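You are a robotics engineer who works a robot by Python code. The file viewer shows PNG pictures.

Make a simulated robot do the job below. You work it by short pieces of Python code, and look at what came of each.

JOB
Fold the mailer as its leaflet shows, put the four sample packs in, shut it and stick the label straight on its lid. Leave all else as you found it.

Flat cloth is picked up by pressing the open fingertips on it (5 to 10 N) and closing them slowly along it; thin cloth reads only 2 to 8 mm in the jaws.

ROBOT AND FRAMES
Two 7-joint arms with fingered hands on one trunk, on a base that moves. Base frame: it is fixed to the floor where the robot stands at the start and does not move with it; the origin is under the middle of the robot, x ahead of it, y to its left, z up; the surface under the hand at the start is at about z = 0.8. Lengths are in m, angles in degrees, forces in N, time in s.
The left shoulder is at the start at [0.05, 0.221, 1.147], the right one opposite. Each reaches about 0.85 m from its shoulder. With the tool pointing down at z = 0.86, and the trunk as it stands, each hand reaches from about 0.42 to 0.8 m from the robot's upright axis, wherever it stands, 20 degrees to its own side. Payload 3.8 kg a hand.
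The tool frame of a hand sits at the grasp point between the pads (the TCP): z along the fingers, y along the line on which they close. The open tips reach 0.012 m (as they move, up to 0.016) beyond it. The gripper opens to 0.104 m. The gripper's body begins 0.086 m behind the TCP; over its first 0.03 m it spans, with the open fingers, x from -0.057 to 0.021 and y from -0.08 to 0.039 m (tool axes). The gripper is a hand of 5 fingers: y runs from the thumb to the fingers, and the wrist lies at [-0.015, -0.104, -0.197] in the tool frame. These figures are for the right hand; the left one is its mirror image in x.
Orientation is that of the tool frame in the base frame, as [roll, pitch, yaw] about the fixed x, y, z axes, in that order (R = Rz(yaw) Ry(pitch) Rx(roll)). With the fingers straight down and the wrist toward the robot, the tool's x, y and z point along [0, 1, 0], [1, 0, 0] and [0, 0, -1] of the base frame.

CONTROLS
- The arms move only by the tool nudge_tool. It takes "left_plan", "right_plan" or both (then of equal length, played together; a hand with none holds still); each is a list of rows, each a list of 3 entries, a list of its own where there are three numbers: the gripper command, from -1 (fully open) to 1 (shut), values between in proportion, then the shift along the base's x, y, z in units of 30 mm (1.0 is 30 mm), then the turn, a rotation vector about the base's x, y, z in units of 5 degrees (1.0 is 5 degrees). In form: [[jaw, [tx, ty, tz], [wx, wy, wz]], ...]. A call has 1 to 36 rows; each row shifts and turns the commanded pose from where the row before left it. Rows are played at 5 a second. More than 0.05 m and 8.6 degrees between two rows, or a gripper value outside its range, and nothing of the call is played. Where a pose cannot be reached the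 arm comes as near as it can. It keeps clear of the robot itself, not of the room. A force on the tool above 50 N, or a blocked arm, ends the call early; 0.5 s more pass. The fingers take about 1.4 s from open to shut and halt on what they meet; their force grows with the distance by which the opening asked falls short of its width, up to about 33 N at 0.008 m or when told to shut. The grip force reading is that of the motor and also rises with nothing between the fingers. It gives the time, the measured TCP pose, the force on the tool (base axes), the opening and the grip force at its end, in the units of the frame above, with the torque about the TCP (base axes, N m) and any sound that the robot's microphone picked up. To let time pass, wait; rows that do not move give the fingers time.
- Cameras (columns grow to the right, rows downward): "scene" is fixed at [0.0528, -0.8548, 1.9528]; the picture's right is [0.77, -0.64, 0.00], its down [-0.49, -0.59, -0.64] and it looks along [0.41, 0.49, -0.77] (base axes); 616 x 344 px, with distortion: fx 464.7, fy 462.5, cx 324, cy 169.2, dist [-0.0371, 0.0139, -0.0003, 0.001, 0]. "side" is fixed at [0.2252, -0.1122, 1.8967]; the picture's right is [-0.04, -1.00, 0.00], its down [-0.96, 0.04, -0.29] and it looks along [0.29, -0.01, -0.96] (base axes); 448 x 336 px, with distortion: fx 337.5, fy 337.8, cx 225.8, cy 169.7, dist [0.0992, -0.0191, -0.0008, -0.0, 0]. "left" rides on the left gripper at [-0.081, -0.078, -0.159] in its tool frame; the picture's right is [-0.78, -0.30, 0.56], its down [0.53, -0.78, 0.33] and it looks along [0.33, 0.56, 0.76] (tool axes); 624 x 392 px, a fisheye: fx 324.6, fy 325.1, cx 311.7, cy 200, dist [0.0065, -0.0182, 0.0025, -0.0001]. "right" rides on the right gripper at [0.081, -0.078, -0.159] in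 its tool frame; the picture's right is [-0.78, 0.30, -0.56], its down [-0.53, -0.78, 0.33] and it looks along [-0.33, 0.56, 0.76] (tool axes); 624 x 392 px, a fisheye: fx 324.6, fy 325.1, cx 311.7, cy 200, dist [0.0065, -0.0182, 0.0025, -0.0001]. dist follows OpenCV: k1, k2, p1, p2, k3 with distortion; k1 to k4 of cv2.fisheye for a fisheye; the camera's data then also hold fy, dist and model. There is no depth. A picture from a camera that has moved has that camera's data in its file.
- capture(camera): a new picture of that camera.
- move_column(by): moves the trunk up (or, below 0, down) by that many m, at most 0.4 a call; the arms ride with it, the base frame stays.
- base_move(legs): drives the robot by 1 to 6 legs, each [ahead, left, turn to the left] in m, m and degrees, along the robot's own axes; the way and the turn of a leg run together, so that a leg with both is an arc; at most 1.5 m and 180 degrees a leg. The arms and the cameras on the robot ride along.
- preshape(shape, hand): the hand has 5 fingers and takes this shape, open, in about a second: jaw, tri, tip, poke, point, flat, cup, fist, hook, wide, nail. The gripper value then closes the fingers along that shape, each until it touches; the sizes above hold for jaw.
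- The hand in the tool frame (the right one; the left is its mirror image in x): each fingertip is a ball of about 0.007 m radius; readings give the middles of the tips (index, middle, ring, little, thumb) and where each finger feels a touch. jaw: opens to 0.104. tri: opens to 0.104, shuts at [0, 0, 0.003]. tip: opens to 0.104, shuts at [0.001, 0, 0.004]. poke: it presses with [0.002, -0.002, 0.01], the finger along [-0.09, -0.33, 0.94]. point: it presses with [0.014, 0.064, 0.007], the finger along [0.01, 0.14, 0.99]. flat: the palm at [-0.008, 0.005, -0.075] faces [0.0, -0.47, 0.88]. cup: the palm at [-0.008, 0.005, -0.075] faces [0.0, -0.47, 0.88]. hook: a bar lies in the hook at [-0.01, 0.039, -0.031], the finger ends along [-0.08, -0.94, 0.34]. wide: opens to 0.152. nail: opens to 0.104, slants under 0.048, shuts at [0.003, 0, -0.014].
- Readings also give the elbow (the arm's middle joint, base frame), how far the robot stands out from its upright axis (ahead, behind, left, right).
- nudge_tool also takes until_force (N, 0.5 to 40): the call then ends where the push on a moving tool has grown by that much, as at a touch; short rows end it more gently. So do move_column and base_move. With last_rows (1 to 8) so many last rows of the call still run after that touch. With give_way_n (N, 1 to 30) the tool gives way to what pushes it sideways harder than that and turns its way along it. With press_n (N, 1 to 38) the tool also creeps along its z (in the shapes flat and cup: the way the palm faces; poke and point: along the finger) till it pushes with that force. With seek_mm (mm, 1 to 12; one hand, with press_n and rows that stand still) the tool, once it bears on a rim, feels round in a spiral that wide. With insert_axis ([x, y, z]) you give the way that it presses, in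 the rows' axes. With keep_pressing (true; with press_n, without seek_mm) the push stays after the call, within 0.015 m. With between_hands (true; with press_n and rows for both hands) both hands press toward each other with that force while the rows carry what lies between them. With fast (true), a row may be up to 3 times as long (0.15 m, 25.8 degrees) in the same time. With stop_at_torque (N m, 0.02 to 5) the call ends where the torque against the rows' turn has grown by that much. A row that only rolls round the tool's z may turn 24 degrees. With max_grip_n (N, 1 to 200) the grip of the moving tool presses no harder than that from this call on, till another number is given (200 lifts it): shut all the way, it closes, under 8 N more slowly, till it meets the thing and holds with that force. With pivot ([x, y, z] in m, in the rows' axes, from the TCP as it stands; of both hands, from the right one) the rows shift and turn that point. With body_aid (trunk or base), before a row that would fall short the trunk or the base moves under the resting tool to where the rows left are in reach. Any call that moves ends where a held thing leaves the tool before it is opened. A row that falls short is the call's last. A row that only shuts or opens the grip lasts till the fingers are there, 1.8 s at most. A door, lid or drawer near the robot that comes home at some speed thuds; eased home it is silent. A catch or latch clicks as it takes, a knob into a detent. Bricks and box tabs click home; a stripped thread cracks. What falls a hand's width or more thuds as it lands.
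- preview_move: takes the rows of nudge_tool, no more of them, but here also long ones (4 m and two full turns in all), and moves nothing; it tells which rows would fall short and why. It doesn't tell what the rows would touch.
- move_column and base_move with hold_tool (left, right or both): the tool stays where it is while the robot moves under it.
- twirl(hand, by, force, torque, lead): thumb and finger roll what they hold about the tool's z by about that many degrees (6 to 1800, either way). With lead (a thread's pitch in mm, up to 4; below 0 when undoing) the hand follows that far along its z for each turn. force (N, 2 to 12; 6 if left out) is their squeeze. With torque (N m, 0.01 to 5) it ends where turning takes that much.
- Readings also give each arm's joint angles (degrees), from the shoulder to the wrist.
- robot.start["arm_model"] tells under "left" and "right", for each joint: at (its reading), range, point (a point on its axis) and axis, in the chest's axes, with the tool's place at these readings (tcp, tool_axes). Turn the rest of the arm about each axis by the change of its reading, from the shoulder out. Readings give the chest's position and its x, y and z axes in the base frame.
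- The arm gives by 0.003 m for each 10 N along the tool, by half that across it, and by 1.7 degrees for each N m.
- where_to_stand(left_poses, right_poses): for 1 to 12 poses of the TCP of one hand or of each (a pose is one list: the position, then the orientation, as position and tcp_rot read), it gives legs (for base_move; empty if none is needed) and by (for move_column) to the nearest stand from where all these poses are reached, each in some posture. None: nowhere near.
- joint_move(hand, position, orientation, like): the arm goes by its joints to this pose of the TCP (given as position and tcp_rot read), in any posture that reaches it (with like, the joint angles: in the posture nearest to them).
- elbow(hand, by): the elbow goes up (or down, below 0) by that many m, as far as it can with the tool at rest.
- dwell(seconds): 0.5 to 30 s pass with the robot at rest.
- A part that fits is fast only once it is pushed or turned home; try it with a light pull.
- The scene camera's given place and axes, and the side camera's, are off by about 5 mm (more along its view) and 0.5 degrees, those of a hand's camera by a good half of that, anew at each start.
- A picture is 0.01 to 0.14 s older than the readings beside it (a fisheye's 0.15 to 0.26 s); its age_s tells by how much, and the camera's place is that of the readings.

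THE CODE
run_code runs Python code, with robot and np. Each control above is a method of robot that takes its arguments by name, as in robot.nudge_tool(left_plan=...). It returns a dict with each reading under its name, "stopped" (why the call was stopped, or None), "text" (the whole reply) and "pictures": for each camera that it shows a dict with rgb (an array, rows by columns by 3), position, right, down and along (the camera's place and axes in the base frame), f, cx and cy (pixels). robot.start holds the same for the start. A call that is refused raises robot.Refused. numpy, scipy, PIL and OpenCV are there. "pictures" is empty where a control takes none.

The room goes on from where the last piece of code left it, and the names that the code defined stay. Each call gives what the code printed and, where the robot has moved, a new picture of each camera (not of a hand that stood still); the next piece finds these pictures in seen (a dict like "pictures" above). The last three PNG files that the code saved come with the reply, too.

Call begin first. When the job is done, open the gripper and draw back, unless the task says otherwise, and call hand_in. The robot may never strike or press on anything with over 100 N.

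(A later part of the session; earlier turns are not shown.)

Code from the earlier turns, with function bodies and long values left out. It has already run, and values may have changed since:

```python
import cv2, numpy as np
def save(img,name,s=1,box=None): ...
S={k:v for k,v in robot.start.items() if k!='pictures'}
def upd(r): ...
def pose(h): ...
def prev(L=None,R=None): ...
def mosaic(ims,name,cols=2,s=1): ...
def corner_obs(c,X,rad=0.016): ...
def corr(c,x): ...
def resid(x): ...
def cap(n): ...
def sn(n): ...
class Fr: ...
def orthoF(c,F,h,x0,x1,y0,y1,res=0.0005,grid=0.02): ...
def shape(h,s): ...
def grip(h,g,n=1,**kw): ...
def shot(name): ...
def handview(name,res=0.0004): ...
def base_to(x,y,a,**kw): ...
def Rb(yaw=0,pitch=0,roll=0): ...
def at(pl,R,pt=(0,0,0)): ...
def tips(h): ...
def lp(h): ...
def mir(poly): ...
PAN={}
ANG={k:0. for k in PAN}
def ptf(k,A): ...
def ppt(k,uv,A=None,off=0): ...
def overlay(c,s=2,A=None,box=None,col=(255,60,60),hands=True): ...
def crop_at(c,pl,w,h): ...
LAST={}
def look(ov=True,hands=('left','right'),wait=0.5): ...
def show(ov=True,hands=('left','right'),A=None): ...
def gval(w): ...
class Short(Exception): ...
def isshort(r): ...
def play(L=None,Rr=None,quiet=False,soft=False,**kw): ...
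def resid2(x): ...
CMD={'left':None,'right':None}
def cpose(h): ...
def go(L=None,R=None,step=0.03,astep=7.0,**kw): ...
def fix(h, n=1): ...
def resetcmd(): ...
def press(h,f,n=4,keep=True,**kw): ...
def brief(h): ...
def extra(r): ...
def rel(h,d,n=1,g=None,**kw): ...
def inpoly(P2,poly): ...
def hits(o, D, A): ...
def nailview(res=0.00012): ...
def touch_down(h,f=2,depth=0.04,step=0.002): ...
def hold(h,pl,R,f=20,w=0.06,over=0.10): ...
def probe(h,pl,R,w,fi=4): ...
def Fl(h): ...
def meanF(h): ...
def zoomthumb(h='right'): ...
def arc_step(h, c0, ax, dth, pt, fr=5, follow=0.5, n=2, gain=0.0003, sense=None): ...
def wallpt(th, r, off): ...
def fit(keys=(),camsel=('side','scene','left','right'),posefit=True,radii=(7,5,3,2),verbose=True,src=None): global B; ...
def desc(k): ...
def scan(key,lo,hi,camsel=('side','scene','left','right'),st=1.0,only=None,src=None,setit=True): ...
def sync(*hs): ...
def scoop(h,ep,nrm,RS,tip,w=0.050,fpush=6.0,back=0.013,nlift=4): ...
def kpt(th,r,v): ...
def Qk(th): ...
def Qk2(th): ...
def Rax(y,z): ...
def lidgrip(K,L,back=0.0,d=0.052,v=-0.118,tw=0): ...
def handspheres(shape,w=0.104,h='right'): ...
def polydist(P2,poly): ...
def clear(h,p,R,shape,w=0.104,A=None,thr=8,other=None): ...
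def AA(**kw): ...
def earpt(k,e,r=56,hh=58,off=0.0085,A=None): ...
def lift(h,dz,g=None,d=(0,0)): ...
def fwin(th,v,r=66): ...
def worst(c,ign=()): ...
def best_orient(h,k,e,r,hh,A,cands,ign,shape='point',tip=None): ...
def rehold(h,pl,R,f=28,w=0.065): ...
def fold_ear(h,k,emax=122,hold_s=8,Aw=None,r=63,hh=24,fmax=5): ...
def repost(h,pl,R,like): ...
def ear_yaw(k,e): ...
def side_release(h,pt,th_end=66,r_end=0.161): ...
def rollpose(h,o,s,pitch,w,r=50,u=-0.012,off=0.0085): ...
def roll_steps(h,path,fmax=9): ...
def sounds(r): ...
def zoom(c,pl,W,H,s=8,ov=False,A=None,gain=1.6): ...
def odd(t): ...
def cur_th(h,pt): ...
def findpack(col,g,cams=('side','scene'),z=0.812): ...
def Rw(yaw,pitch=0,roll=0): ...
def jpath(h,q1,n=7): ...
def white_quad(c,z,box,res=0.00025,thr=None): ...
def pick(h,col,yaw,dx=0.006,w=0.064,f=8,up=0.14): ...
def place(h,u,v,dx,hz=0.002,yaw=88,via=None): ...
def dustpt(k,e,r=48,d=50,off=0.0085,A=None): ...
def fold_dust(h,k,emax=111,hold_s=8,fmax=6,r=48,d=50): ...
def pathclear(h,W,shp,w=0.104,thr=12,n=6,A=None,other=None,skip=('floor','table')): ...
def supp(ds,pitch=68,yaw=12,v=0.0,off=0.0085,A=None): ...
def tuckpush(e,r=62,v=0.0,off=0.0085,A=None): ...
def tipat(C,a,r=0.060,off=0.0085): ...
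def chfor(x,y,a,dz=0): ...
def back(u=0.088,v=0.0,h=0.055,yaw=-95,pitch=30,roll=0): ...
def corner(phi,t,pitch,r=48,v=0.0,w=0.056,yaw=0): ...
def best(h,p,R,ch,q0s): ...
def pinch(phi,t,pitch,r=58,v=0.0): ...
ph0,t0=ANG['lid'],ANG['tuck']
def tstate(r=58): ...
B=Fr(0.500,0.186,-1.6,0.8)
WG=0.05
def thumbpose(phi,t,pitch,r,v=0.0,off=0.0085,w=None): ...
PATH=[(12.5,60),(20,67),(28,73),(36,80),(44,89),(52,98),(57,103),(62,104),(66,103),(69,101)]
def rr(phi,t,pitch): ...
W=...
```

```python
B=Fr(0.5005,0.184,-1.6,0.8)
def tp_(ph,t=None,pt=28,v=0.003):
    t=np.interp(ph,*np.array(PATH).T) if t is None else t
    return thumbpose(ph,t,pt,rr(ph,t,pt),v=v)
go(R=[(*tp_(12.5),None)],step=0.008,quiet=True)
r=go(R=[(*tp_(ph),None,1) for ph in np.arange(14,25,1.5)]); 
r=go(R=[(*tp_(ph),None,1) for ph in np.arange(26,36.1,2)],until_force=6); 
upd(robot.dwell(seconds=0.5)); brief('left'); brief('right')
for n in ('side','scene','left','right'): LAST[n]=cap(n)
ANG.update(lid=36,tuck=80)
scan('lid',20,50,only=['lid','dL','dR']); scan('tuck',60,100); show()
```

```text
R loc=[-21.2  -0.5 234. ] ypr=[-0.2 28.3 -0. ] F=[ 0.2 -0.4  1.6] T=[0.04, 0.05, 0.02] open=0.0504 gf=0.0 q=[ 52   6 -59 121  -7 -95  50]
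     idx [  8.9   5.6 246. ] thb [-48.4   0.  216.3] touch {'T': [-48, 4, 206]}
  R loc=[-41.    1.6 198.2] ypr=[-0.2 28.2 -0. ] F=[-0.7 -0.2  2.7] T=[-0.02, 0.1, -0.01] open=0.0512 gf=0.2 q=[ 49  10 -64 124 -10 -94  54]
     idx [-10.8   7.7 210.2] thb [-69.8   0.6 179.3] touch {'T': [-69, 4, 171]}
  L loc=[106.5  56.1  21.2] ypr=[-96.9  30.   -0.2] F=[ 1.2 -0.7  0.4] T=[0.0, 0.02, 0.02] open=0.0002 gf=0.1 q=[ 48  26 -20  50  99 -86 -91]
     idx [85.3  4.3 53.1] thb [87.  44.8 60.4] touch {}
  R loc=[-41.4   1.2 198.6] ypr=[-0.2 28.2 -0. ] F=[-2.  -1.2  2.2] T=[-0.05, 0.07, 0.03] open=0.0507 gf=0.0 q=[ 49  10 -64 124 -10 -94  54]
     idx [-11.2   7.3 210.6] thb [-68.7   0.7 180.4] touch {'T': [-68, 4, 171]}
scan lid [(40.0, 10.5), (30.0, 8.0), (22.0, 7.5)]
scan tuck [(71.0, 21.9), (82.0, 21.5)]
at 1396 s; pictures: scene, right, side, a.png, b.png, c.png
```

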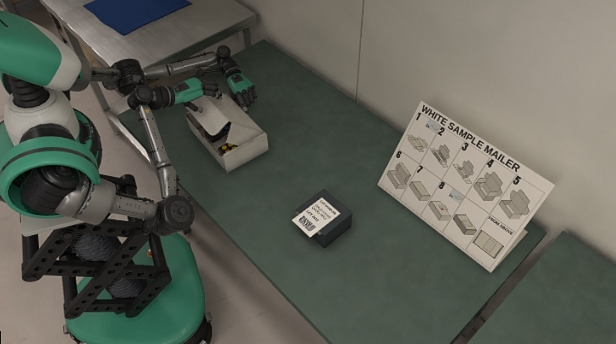

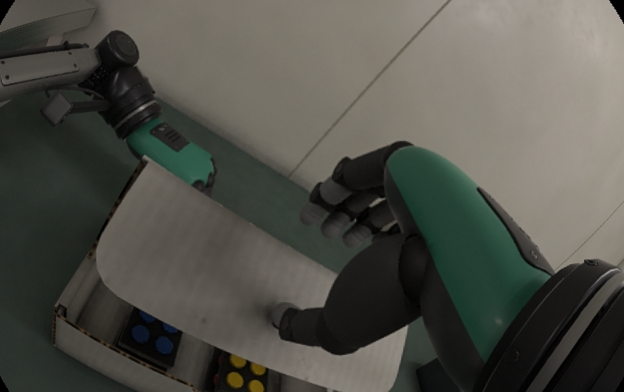

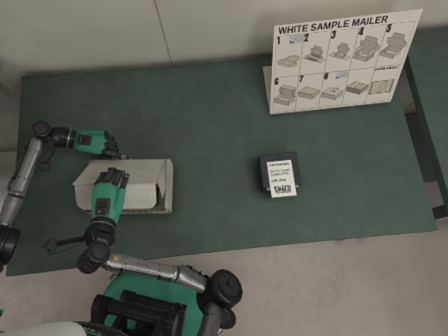

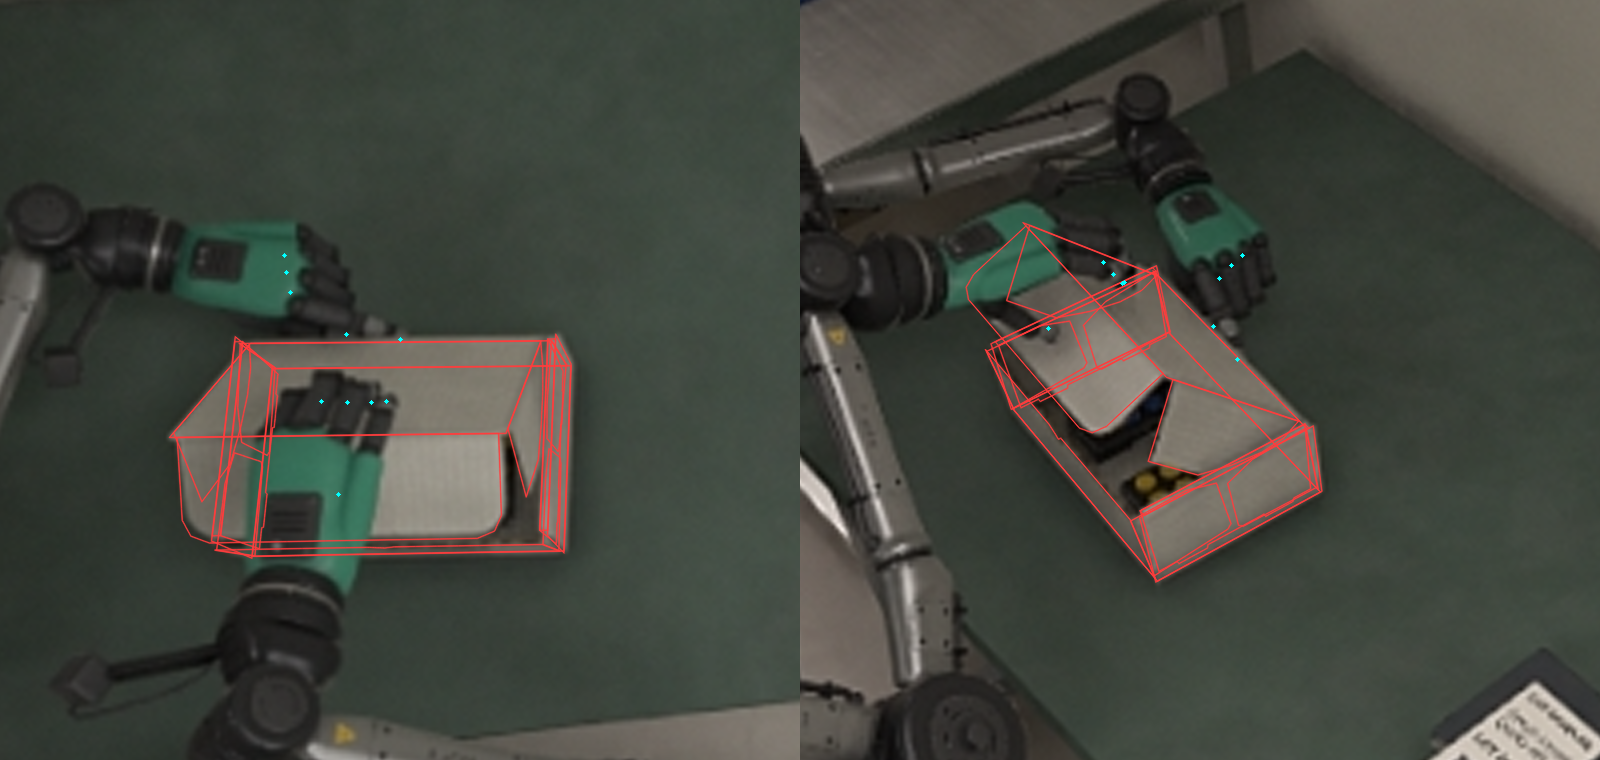

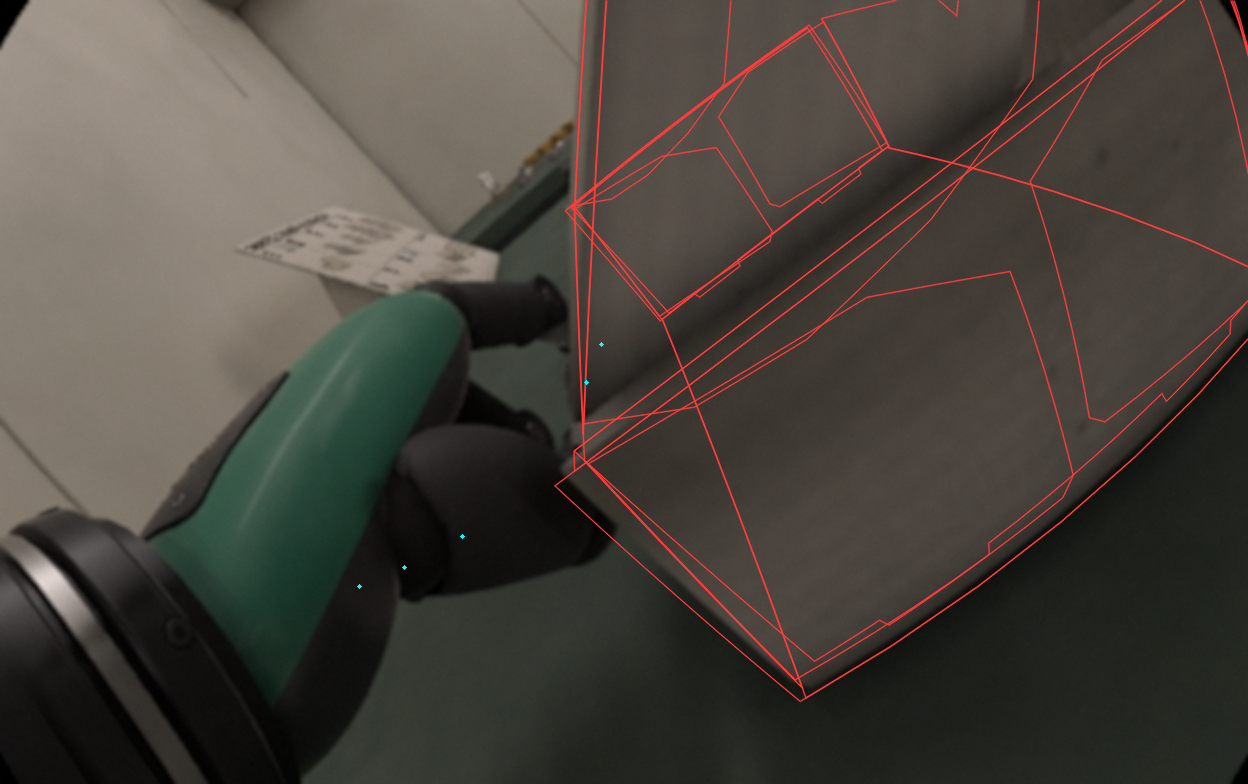

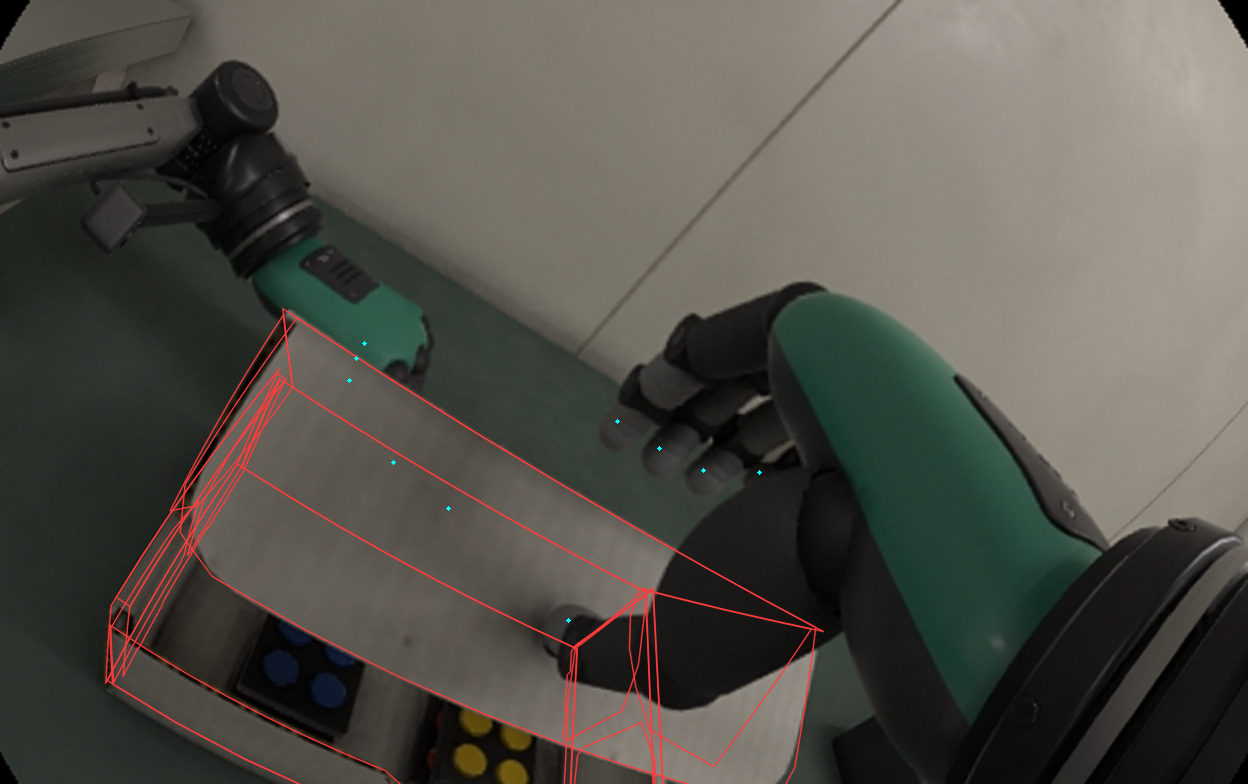

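```python
def tq(ph,t,pt,r): return thumbpose(ph,t,pt,r,v=0.003,off=0.0095)
seq=[(41,80,27,40),(42,85,26,39),(43.5,90,25,38),(45,95,23.5,37.5),(47,99,22,37),(49,102,21,36.5),(51,104,20,36)]
for s in seq[::2]: print(s,np.round(B.l(tq(*s)[0])*1000),clear('right',*tq(*s),'jaw',WG,A=AA(lid=s[0],tuck=s[1]),thr=12))
r=go(R=[(*tq(*s),None,1) for s in seq],until_force=14)
upd(robot.dwell(seconds=0.5)); brief('left'); brief('right')
for n in ('side','scene','left','right'): LAST[n]=cap(n)
ANG.update(lid=51,tuck=102)
scan('lid',42,62,only=['lid','dL','dR']); scan('tuck',85,115); show()
```

```text
(41, 80, 27, 40) [-43.   2. 193.] {'Ttip-tuck': 2}
(43.5, 90, 25, 38) [-42.   2. 180.] {'Ttip-tuck': 2}
(47, 99, 22, 37) [-41.   2. 166.] {'itip-lid': 10, 'mtip-lid': 10, 'Ttip-tuck': 2}
(51, 104, 20, 36) [-43.   2. 154.] {'itip-lid': 7, 'mtip-lid': 7, 'rtip-lid': 10, 'Ttip-tuck': 2}
  R loc=[-44.8   2.3 151.9] ypr=[-0.1 20.1 -0. ] F=[-3.8  0.3  2.8] T=[0.01, 0.09, -0.02] open=0.0510 gf=0.1 q=[ 45   9 -63 120  -6 -93  53]
     idx [-13.3   8.4 159.5] thb [-74.8   3.5 138.2] touch {'T': [-71, 4, 135]}
  L loc=[106.6  56.1  21.5] ypr=[-96.8  29.9  -0.3] F=[ 2.5 -1.1  1.5] T=[-0.01, 0.11, 0.04] open=0.0958 gf=0.0 q=[ 48  26 -20  50  99 -86 -91]
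     idx [86.6  5.4 52.5] thb [87.6 44.7 60.3] touch {'i': [80, 6, 54], 'T': [81, 46, 60]}
  R loc=[-44.6   2.7 151.6] ypr=[-0.1 20.1 -0. ] F=[-4.4  0.6  2.8] T=[0.03, 0.13, -0.01] open=0.0506 gf=0.1 q=[ 45   9 -63 120  -6 -93  53]
     idx [-13.1   8.8 159.2] thb [-74.8   3.1 137.5] touch {'T': [-69, 3, 135]}
scan lid [(53.0, 9.2)]
scan tuck [(96.0, 24.1), (85.0, 19.1), (113.0, 9.0)]
at 1399 s; pictures: scene, right, left, side, a.png, b.png, c.png
```

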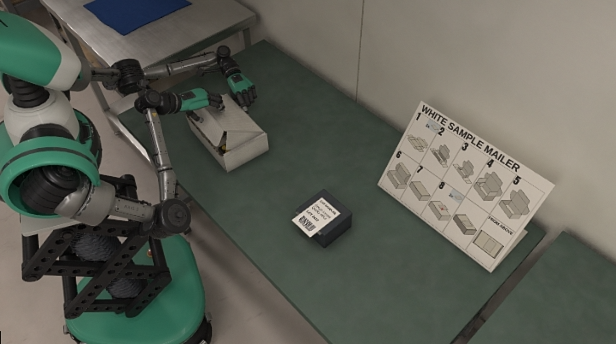

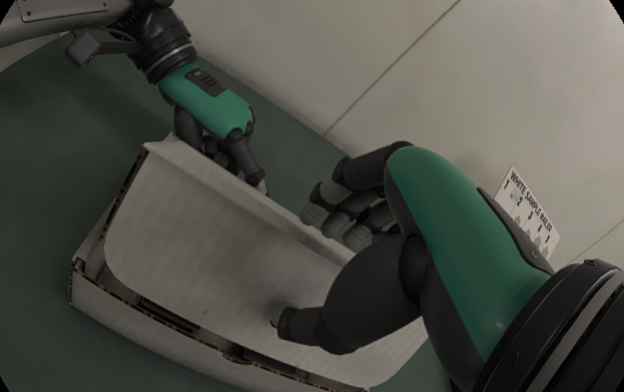

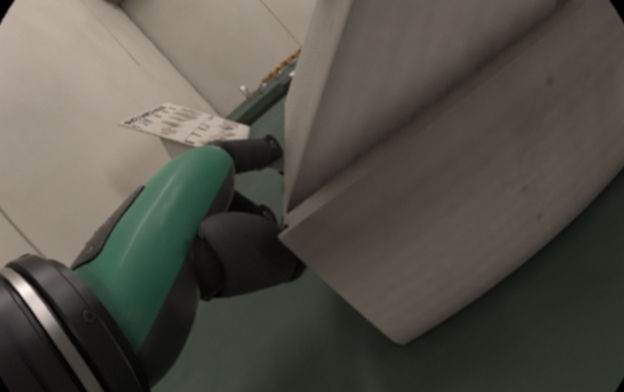

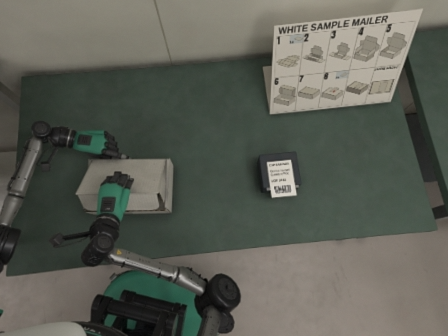

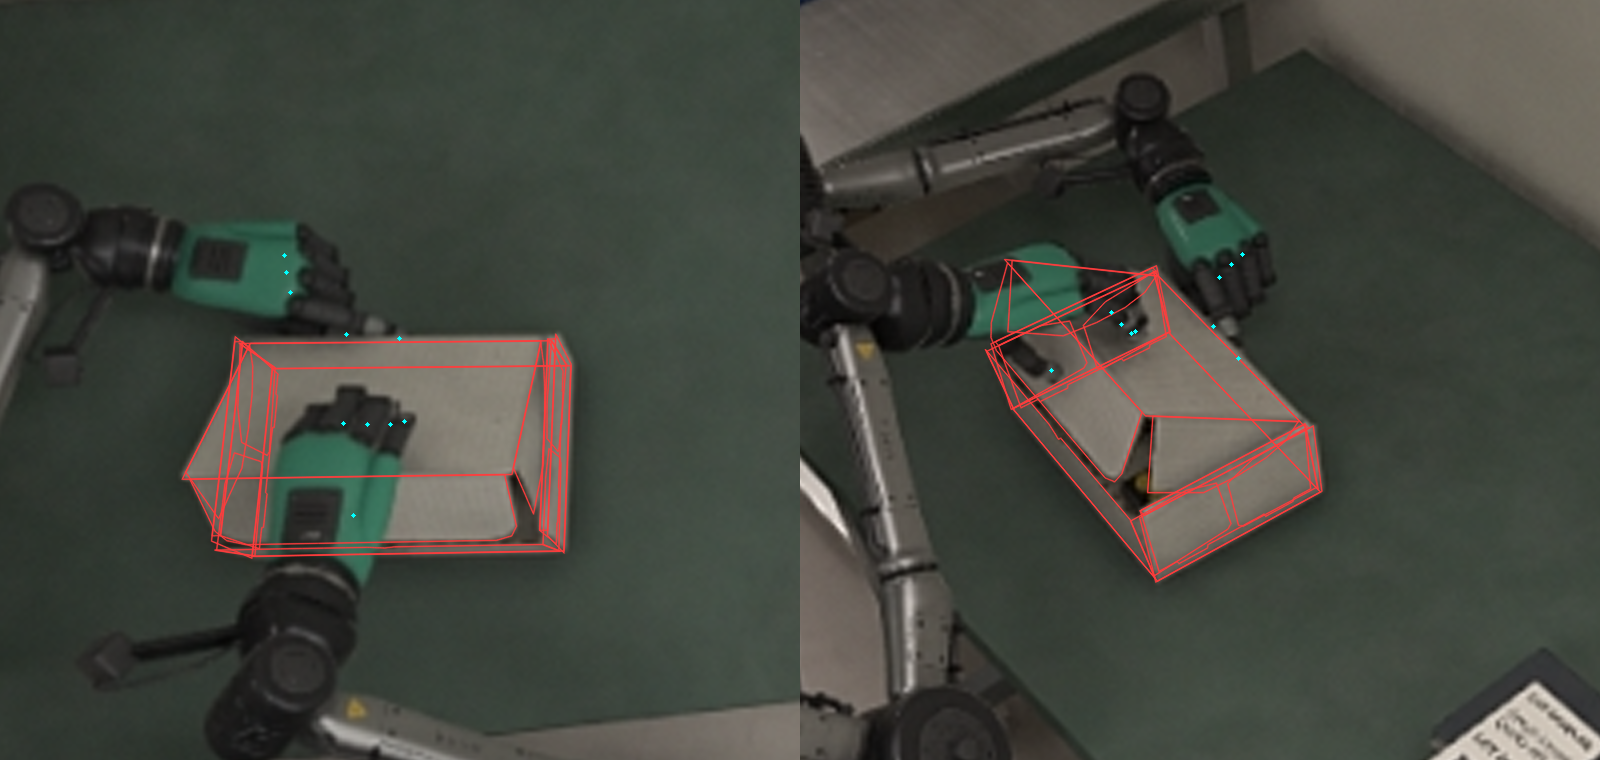

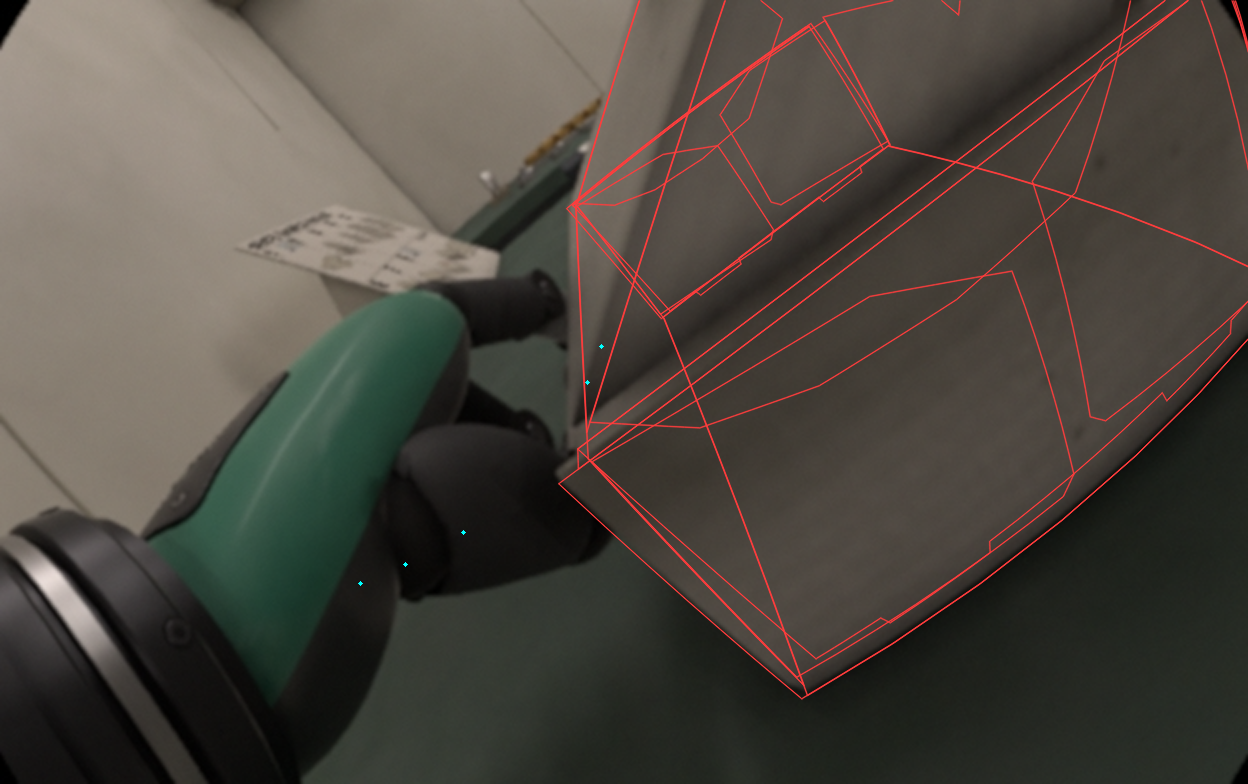

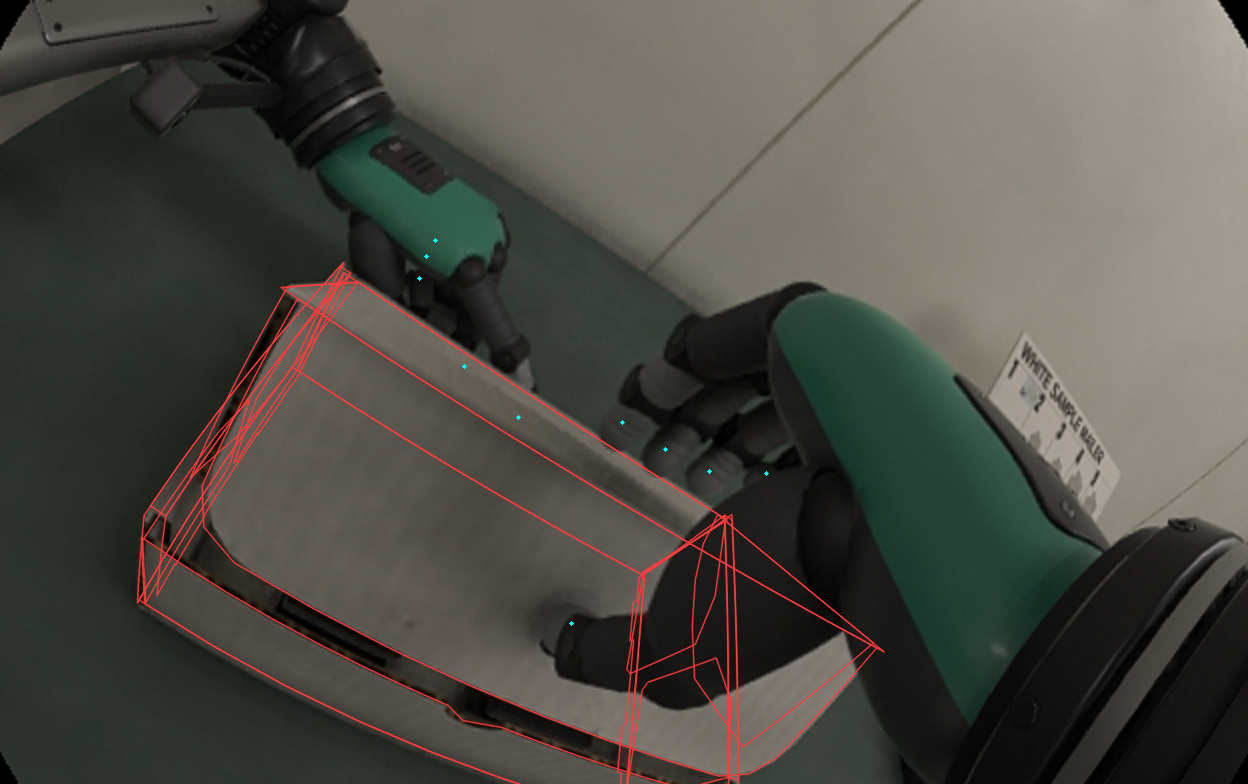

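```python
def thc(ph,t,r,off): return ppt('tuck',[310+r,3],AA(lid=ph,tuck=t),-off)
pc0,Qc0=cpose('right'); th0=thc(53,96.5,34.7,0.0069); print(np.round(th0*1000,1),np.round(tips('right')[4]*1000,1))
TT=np.array(S['right_fingertips'][4])
def tstep(ph,t,pt,r=34.5,off=0.006):
    Q=Rb(0,pt); return pc0+Qc0.apply(TT)+B.R.apply(thc(ph,t,r,off)-th0)-Q.apply(TT),Q
seq=[(53.5,99,20),(54.5,102,20),(56,104.5,20)]
r=go(R=[(*tstep(*s),None,1) for s in seq])
upd(robot.dwell(seconds=0.5)); brief('left'); brief('right')
for n in ('side','scene','left','right'): LAST[n]=cap(n)
ANG.update(lid=56,tuck=103)
scan('lid',48,64,only=['lid','dL','dR']); scan('tuck',92,115); 
print('tip',np.round(ppt('tuck',[383,0],ANG)*1000,1))
mosaic([zoom(LAST['side'],[-0.08,-0.06,0.09],70,60,11),zoom(LAST['scene'],[-0.08,-0.08,0.09],70,60,11)],'a.png')
save(overlay(LAST['right'],2),'b.png'); save(zoom(LAST['right'],[-0.085,0.06,0.085],260,200,5),'c.png')
```

```text
[-74.7   3.  137.7] [-74.8   3.1 137.5]
  R loc=[-41.6   2.9 141.5] ypr=[-0.1 20.  -0. ] F=[-3.6  0.4  3. ] T=[0.01, 0.13, -0.02] open=0.0506 gf=0.1 q=[ 45  10 -64 119  -7 -92  54]
     idx [-10.1   9.1 149. ] thb [-71.8   3.4 127.4] touch {'T': [-66, 3, 126]}
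  L loc=[105.   56.1  21.7] ypr=[-96.7  29.9  -0.3] F=[ 2.7 -0.4 -0.2] T=[0.03, 0.04, 0.09] open=0.0960 gf=0.0 q=[ 48  26 -20  50  99 -86 -91]
     idx [84.1  3.9 53.8] thb [85.9 44.8 60. ] touch {'i': [79, 4, 53], 'T': [79, 46, 60]}
  R loc=[-41.5   3.2 141.1] ypr=[-0.1 20.  -0. ] F=[-3.4  1.1  3.3] T=[-0.03, 0.12, -0.02] open=0.0508 gf=0.1 q=[ 45  10 -64 119  -7 -92  54]
     idx [-10.    9.4 148.6] thb [-71.7   3.7 127. ] touch {'T': [-65, 3, 126]}
scan lid [(57.0, 7.8)]
scan tuck [(106.0, 21.7), (98.0, 18.7)]
tip [-76.1   0.   85.4]
at 1401 s; pictures: scene, right, side, a.png, b.png, c.png
```

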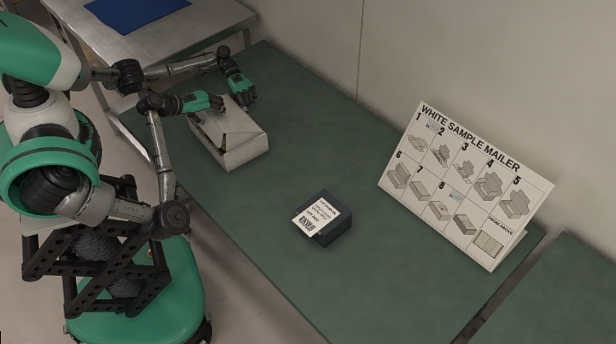

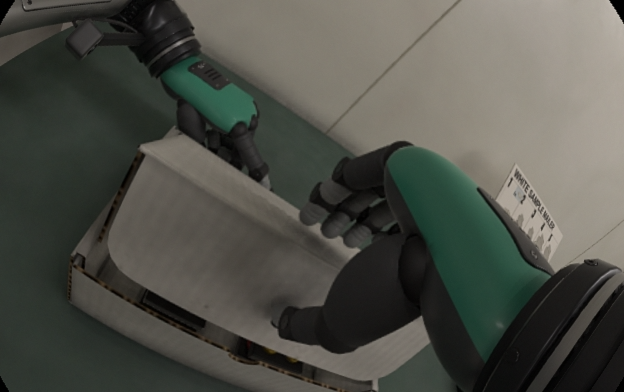

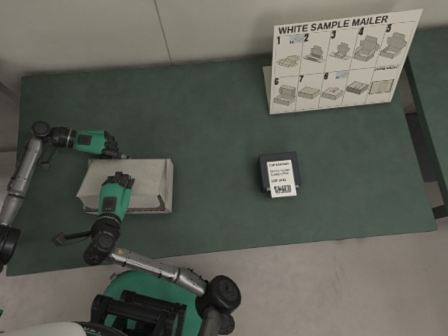

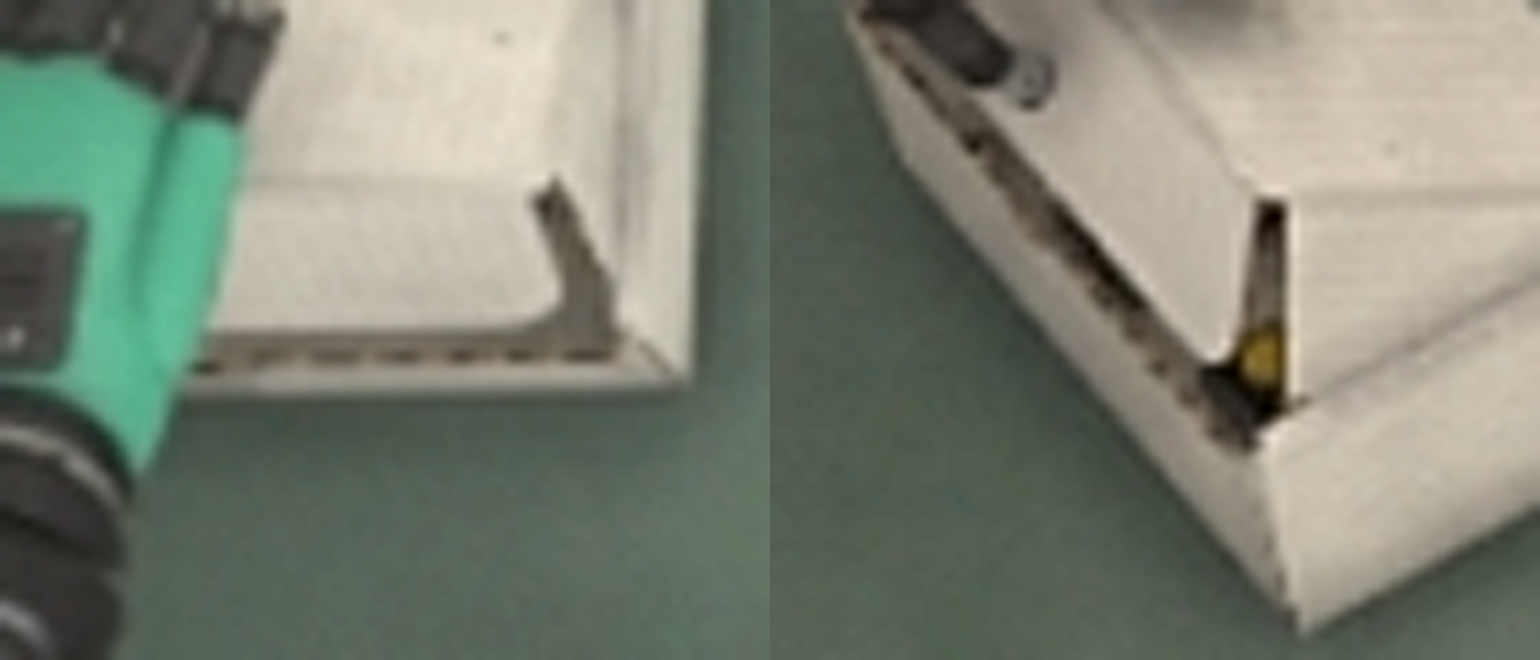

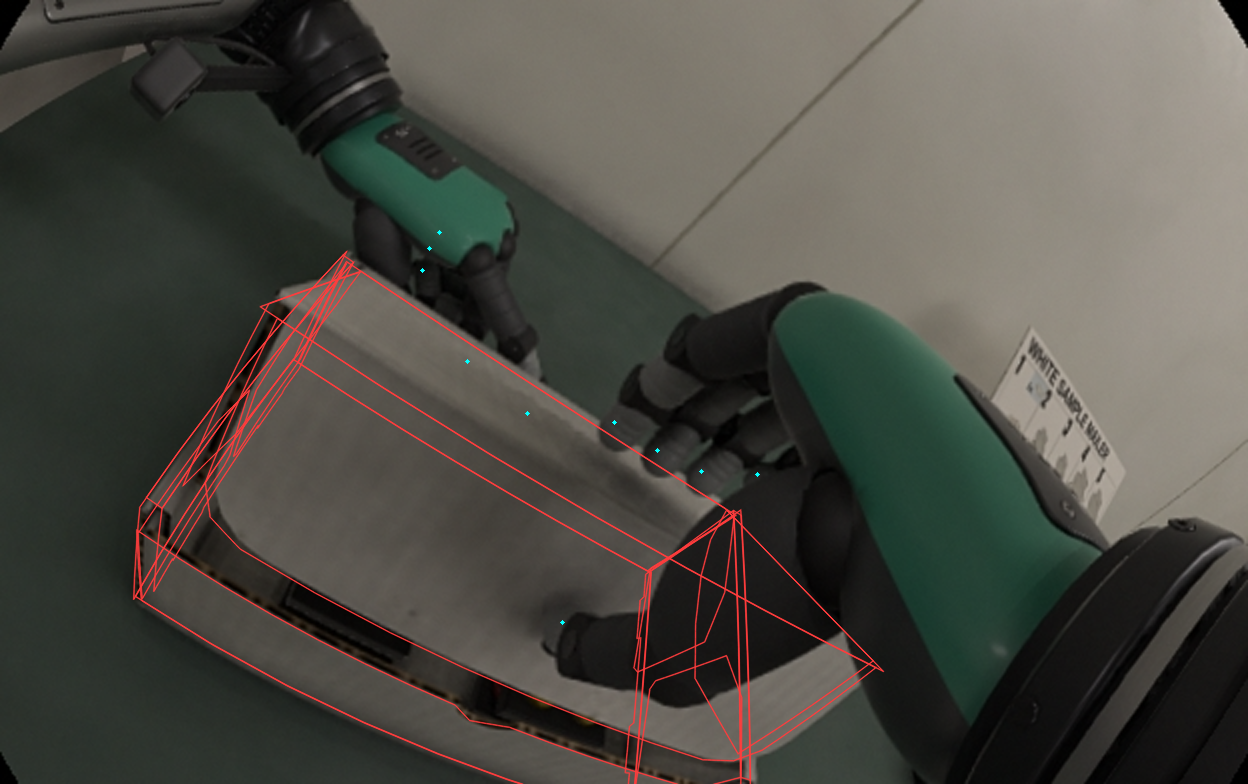

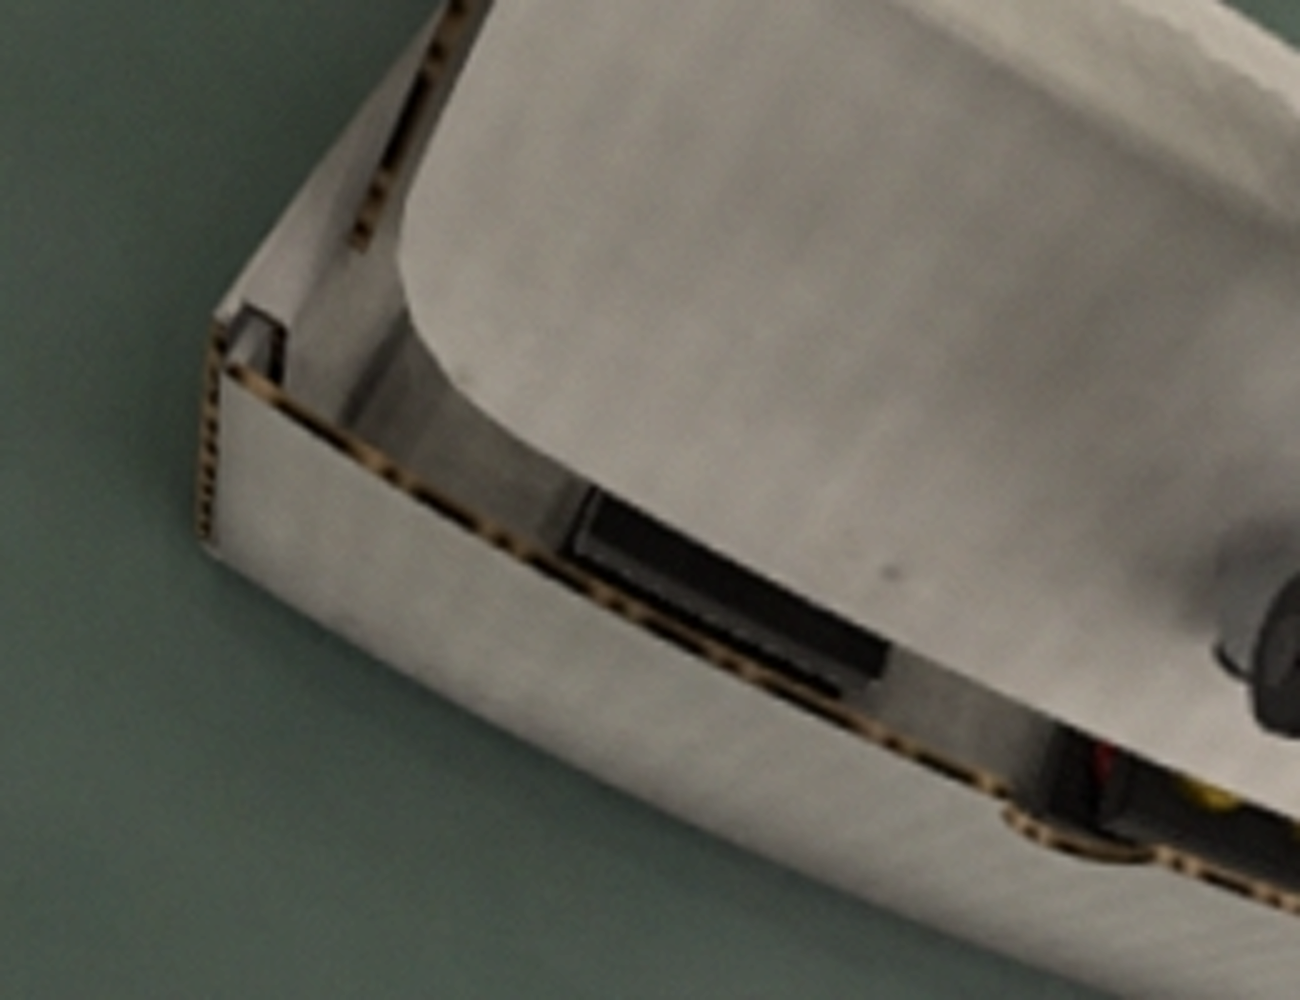

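```python
seq=[(58,103.5,20),(60,102.5,20),(62,102,20),(64,101,20.5),(66,100,22)]
r=go(R=[(*tstep(*s),None,1) for s in seq])
brief('left')
for n in ('side','scene','left','right'): LAST[n]=cap(n)
ANG.update(lid=65,tuck=100)
scan('lid',58,72,only=['lid','dL','dR']); 
mosaic([zoom(LAST['side'],[-0.08,-0.06,0.09],70,60,11),zoom(LAST['scene'],[-0.08,-0.08,0.09],70,60,11)],'a.png')
save(overlay(LAST['right'],2),'b.png')
```

```text
R loc=[-50.6   3.1 115.5] ypr=[-0.3 22.   0.2] F=[-2.4 -0.4  2.7] T=[0.0, -0.05, -0.01] open=0.0510 gf=0.1 q=[ 42  13 -67 120 -11 -88  57]
     idx [-18.8   9.4 124.4] thb [-81.3   3.4  99.6] touch {'m': [-16, -10, 116], 'T': [-74, 4, 99]}
  L loc=[106.3  56.1  23.3] ypr=[-96.7  29.9  -0.3] F=[2.4 0.3 0.7] T=[-0.03, 0.07, 0.08] open=0.0960 gf=0.2 q=[ 48  26 -20  50  99 -86 -91]
     idx [86.4  4.1 53.8] thb [87.2 44.8 61.6] touch {'i': [81, 5, 55], 'T': [80, 46, 62]}
scan lid [(66.0, 6.0), (70.0, 6.0), (60.0, 5.9)]
at 1402 s; pictures: scene, right, side, a.png, b.png
```

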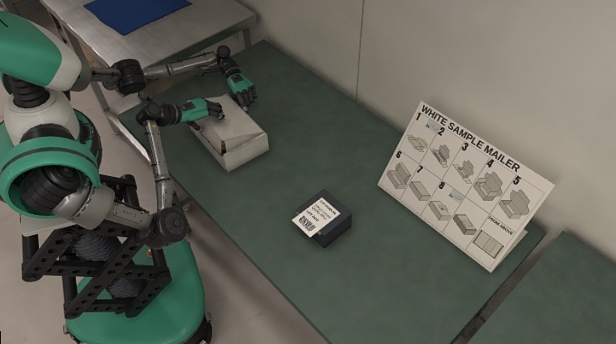

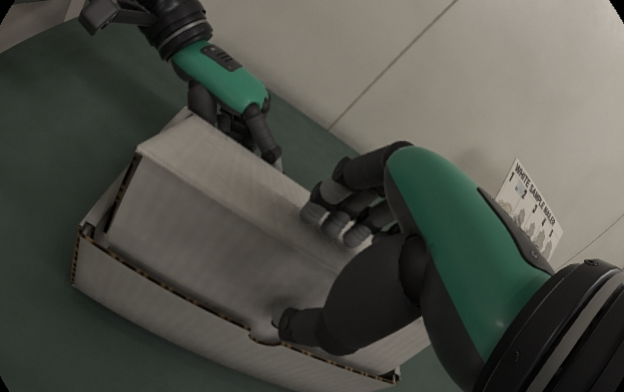

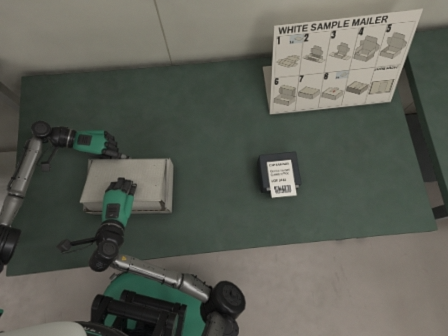

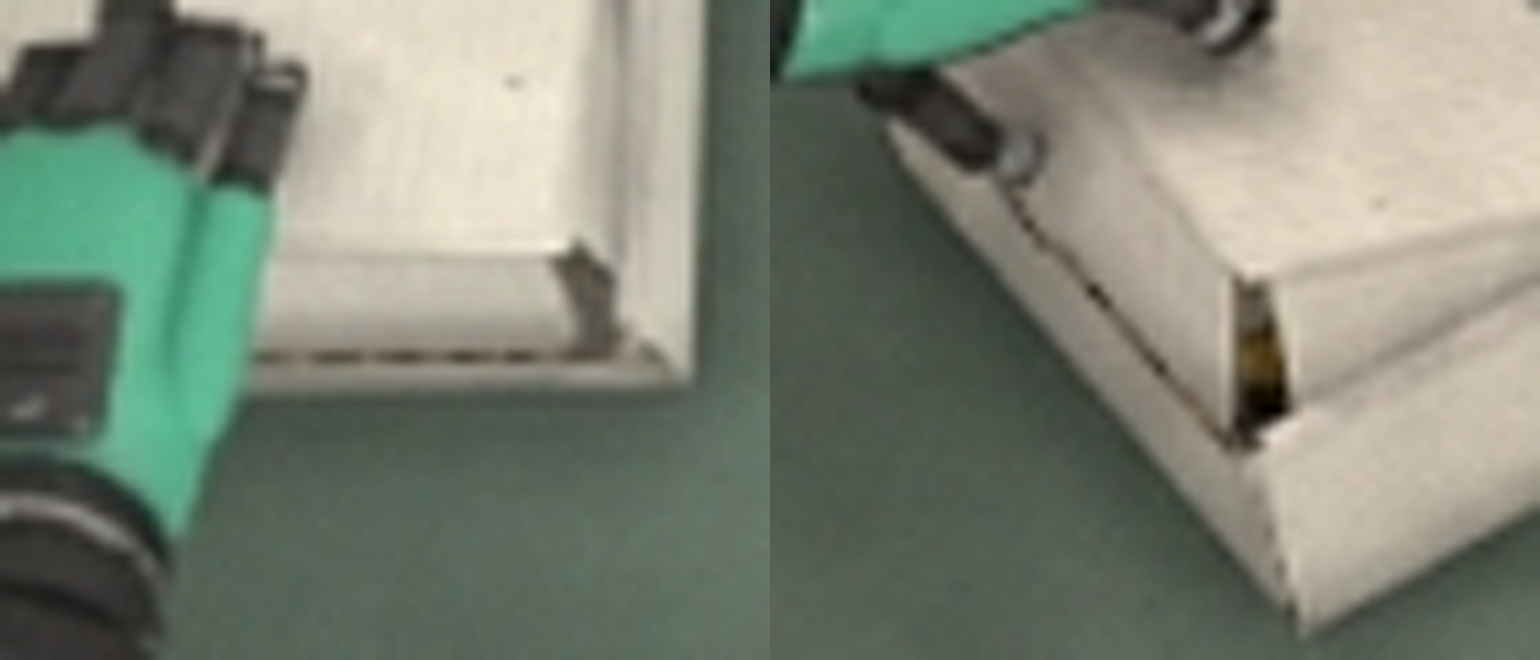

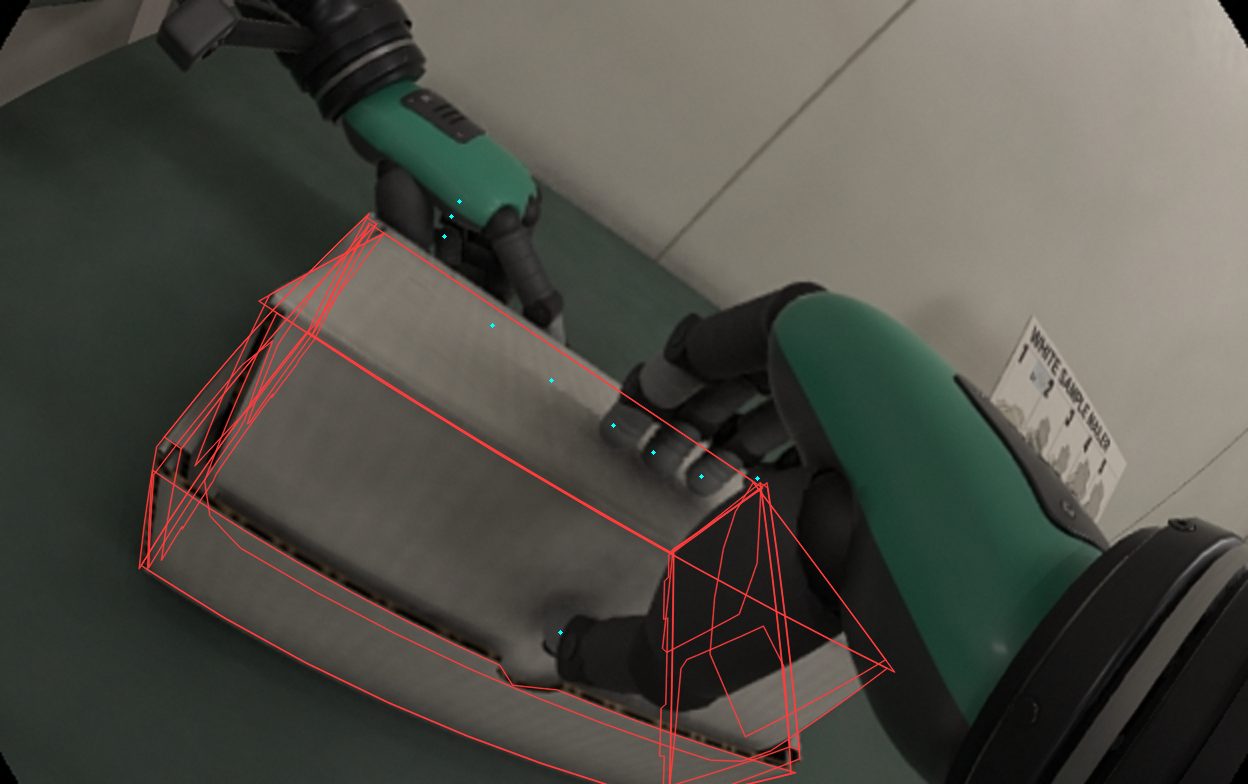

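```python
pc0,Qc0=cpose('right'); pm,Qm=pose('right'); M0=np.array(S['right_fingertips'][1]); m0=B.l(pm+Qm.apply(M0)); Hh=ppt('lid',[156,0],ANG)
d=m0-Hh; a0=np.degrees(np.arctan2(-d[0],d[2])); R0_=np.hypot(d[0],d[2]); print(np.round(m0*1000,1),a0,R0_,M0)
def fstep(a,pt,w,dr=0):
    Q=Rb(0,pt); rad=R0_-dr; m=np.array([Hh[0]-rad*np.sin(np.radians(a)),m0[1],Hh[2]+rad*np.cos(np.radians(a))])
    return pc0+Qc0.apply(M0)+B.R.apply(m-m0)-Q.apply(M0+[0,(w-0.05)/2,0]),Q,gval(w)
seq=[(a0+1.5,18.5,0.05,0.0005),(a0+3,15,0.05,0.001),(a0+5,12,0.054,0.0017),(a0+7,9,0.058,0.0023),(a0+9.5,7,0.062,0.003),(a0+12,5,0.066,0.0035),(a0+14.5,4,0.066,0.004)]
x=prev(R=[fstep(*s) for s in seq]+[fstep(87,3,0.066,0.005)])
if 'would fall short' not in x['text']:
    r=go(R=[(*fstep(*s),1) for s in seq]); brief('left')
    for n in ('side','scene','left','right'): LAST[n]=cap(n)
    ANG.update(lid=79,tuck=95); show()
```

```text
[-18.5  -7.5 123.6] 64.15119205724851 0.10367461230750054 [-0.0104  0.0329  0.0045]
every row is in reach
right fingertips at the last pose, as now bent (base frame): [[0.47, 0.191, 0.888], [0.47, 0.174, 0.888], [0.469, 0.157, 0.892], [0.47, 0.143, 0.904], [0.403, 0.187, 0.885]]
  R loc=[-62.   -0.  102.6] ypr=[ 0.   4.5 -0.2] F=[-0.6  0.3  2.8] T=[-0.06, -0.11, -0.03] open=0.0665 gf=0.1 q=[ 43   7 -60 115   4 -99  50]
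     idx [-22.7   5.9 102.9] thb [-102.6    0.    96.7] touch {'m': [-20, -9, 94]}
  L loc=[106.2  56.2  23.2] ypr=[-96.9  29.9  -0.3] F=[ 0.8  0.7 -0.2] T=[0.04, 0.02, 0.05] open=0.0000 gf=0.1 q=[ 48  26 -20  50  99 -86 -91]
     idx [85.3  3.6 55.2] thb [87.8 45.3 61.7] touch {'i': [79, 4, 56]}
at 1404 s; pictures: scene, right, left, side, a.png, b.png, c.png
```

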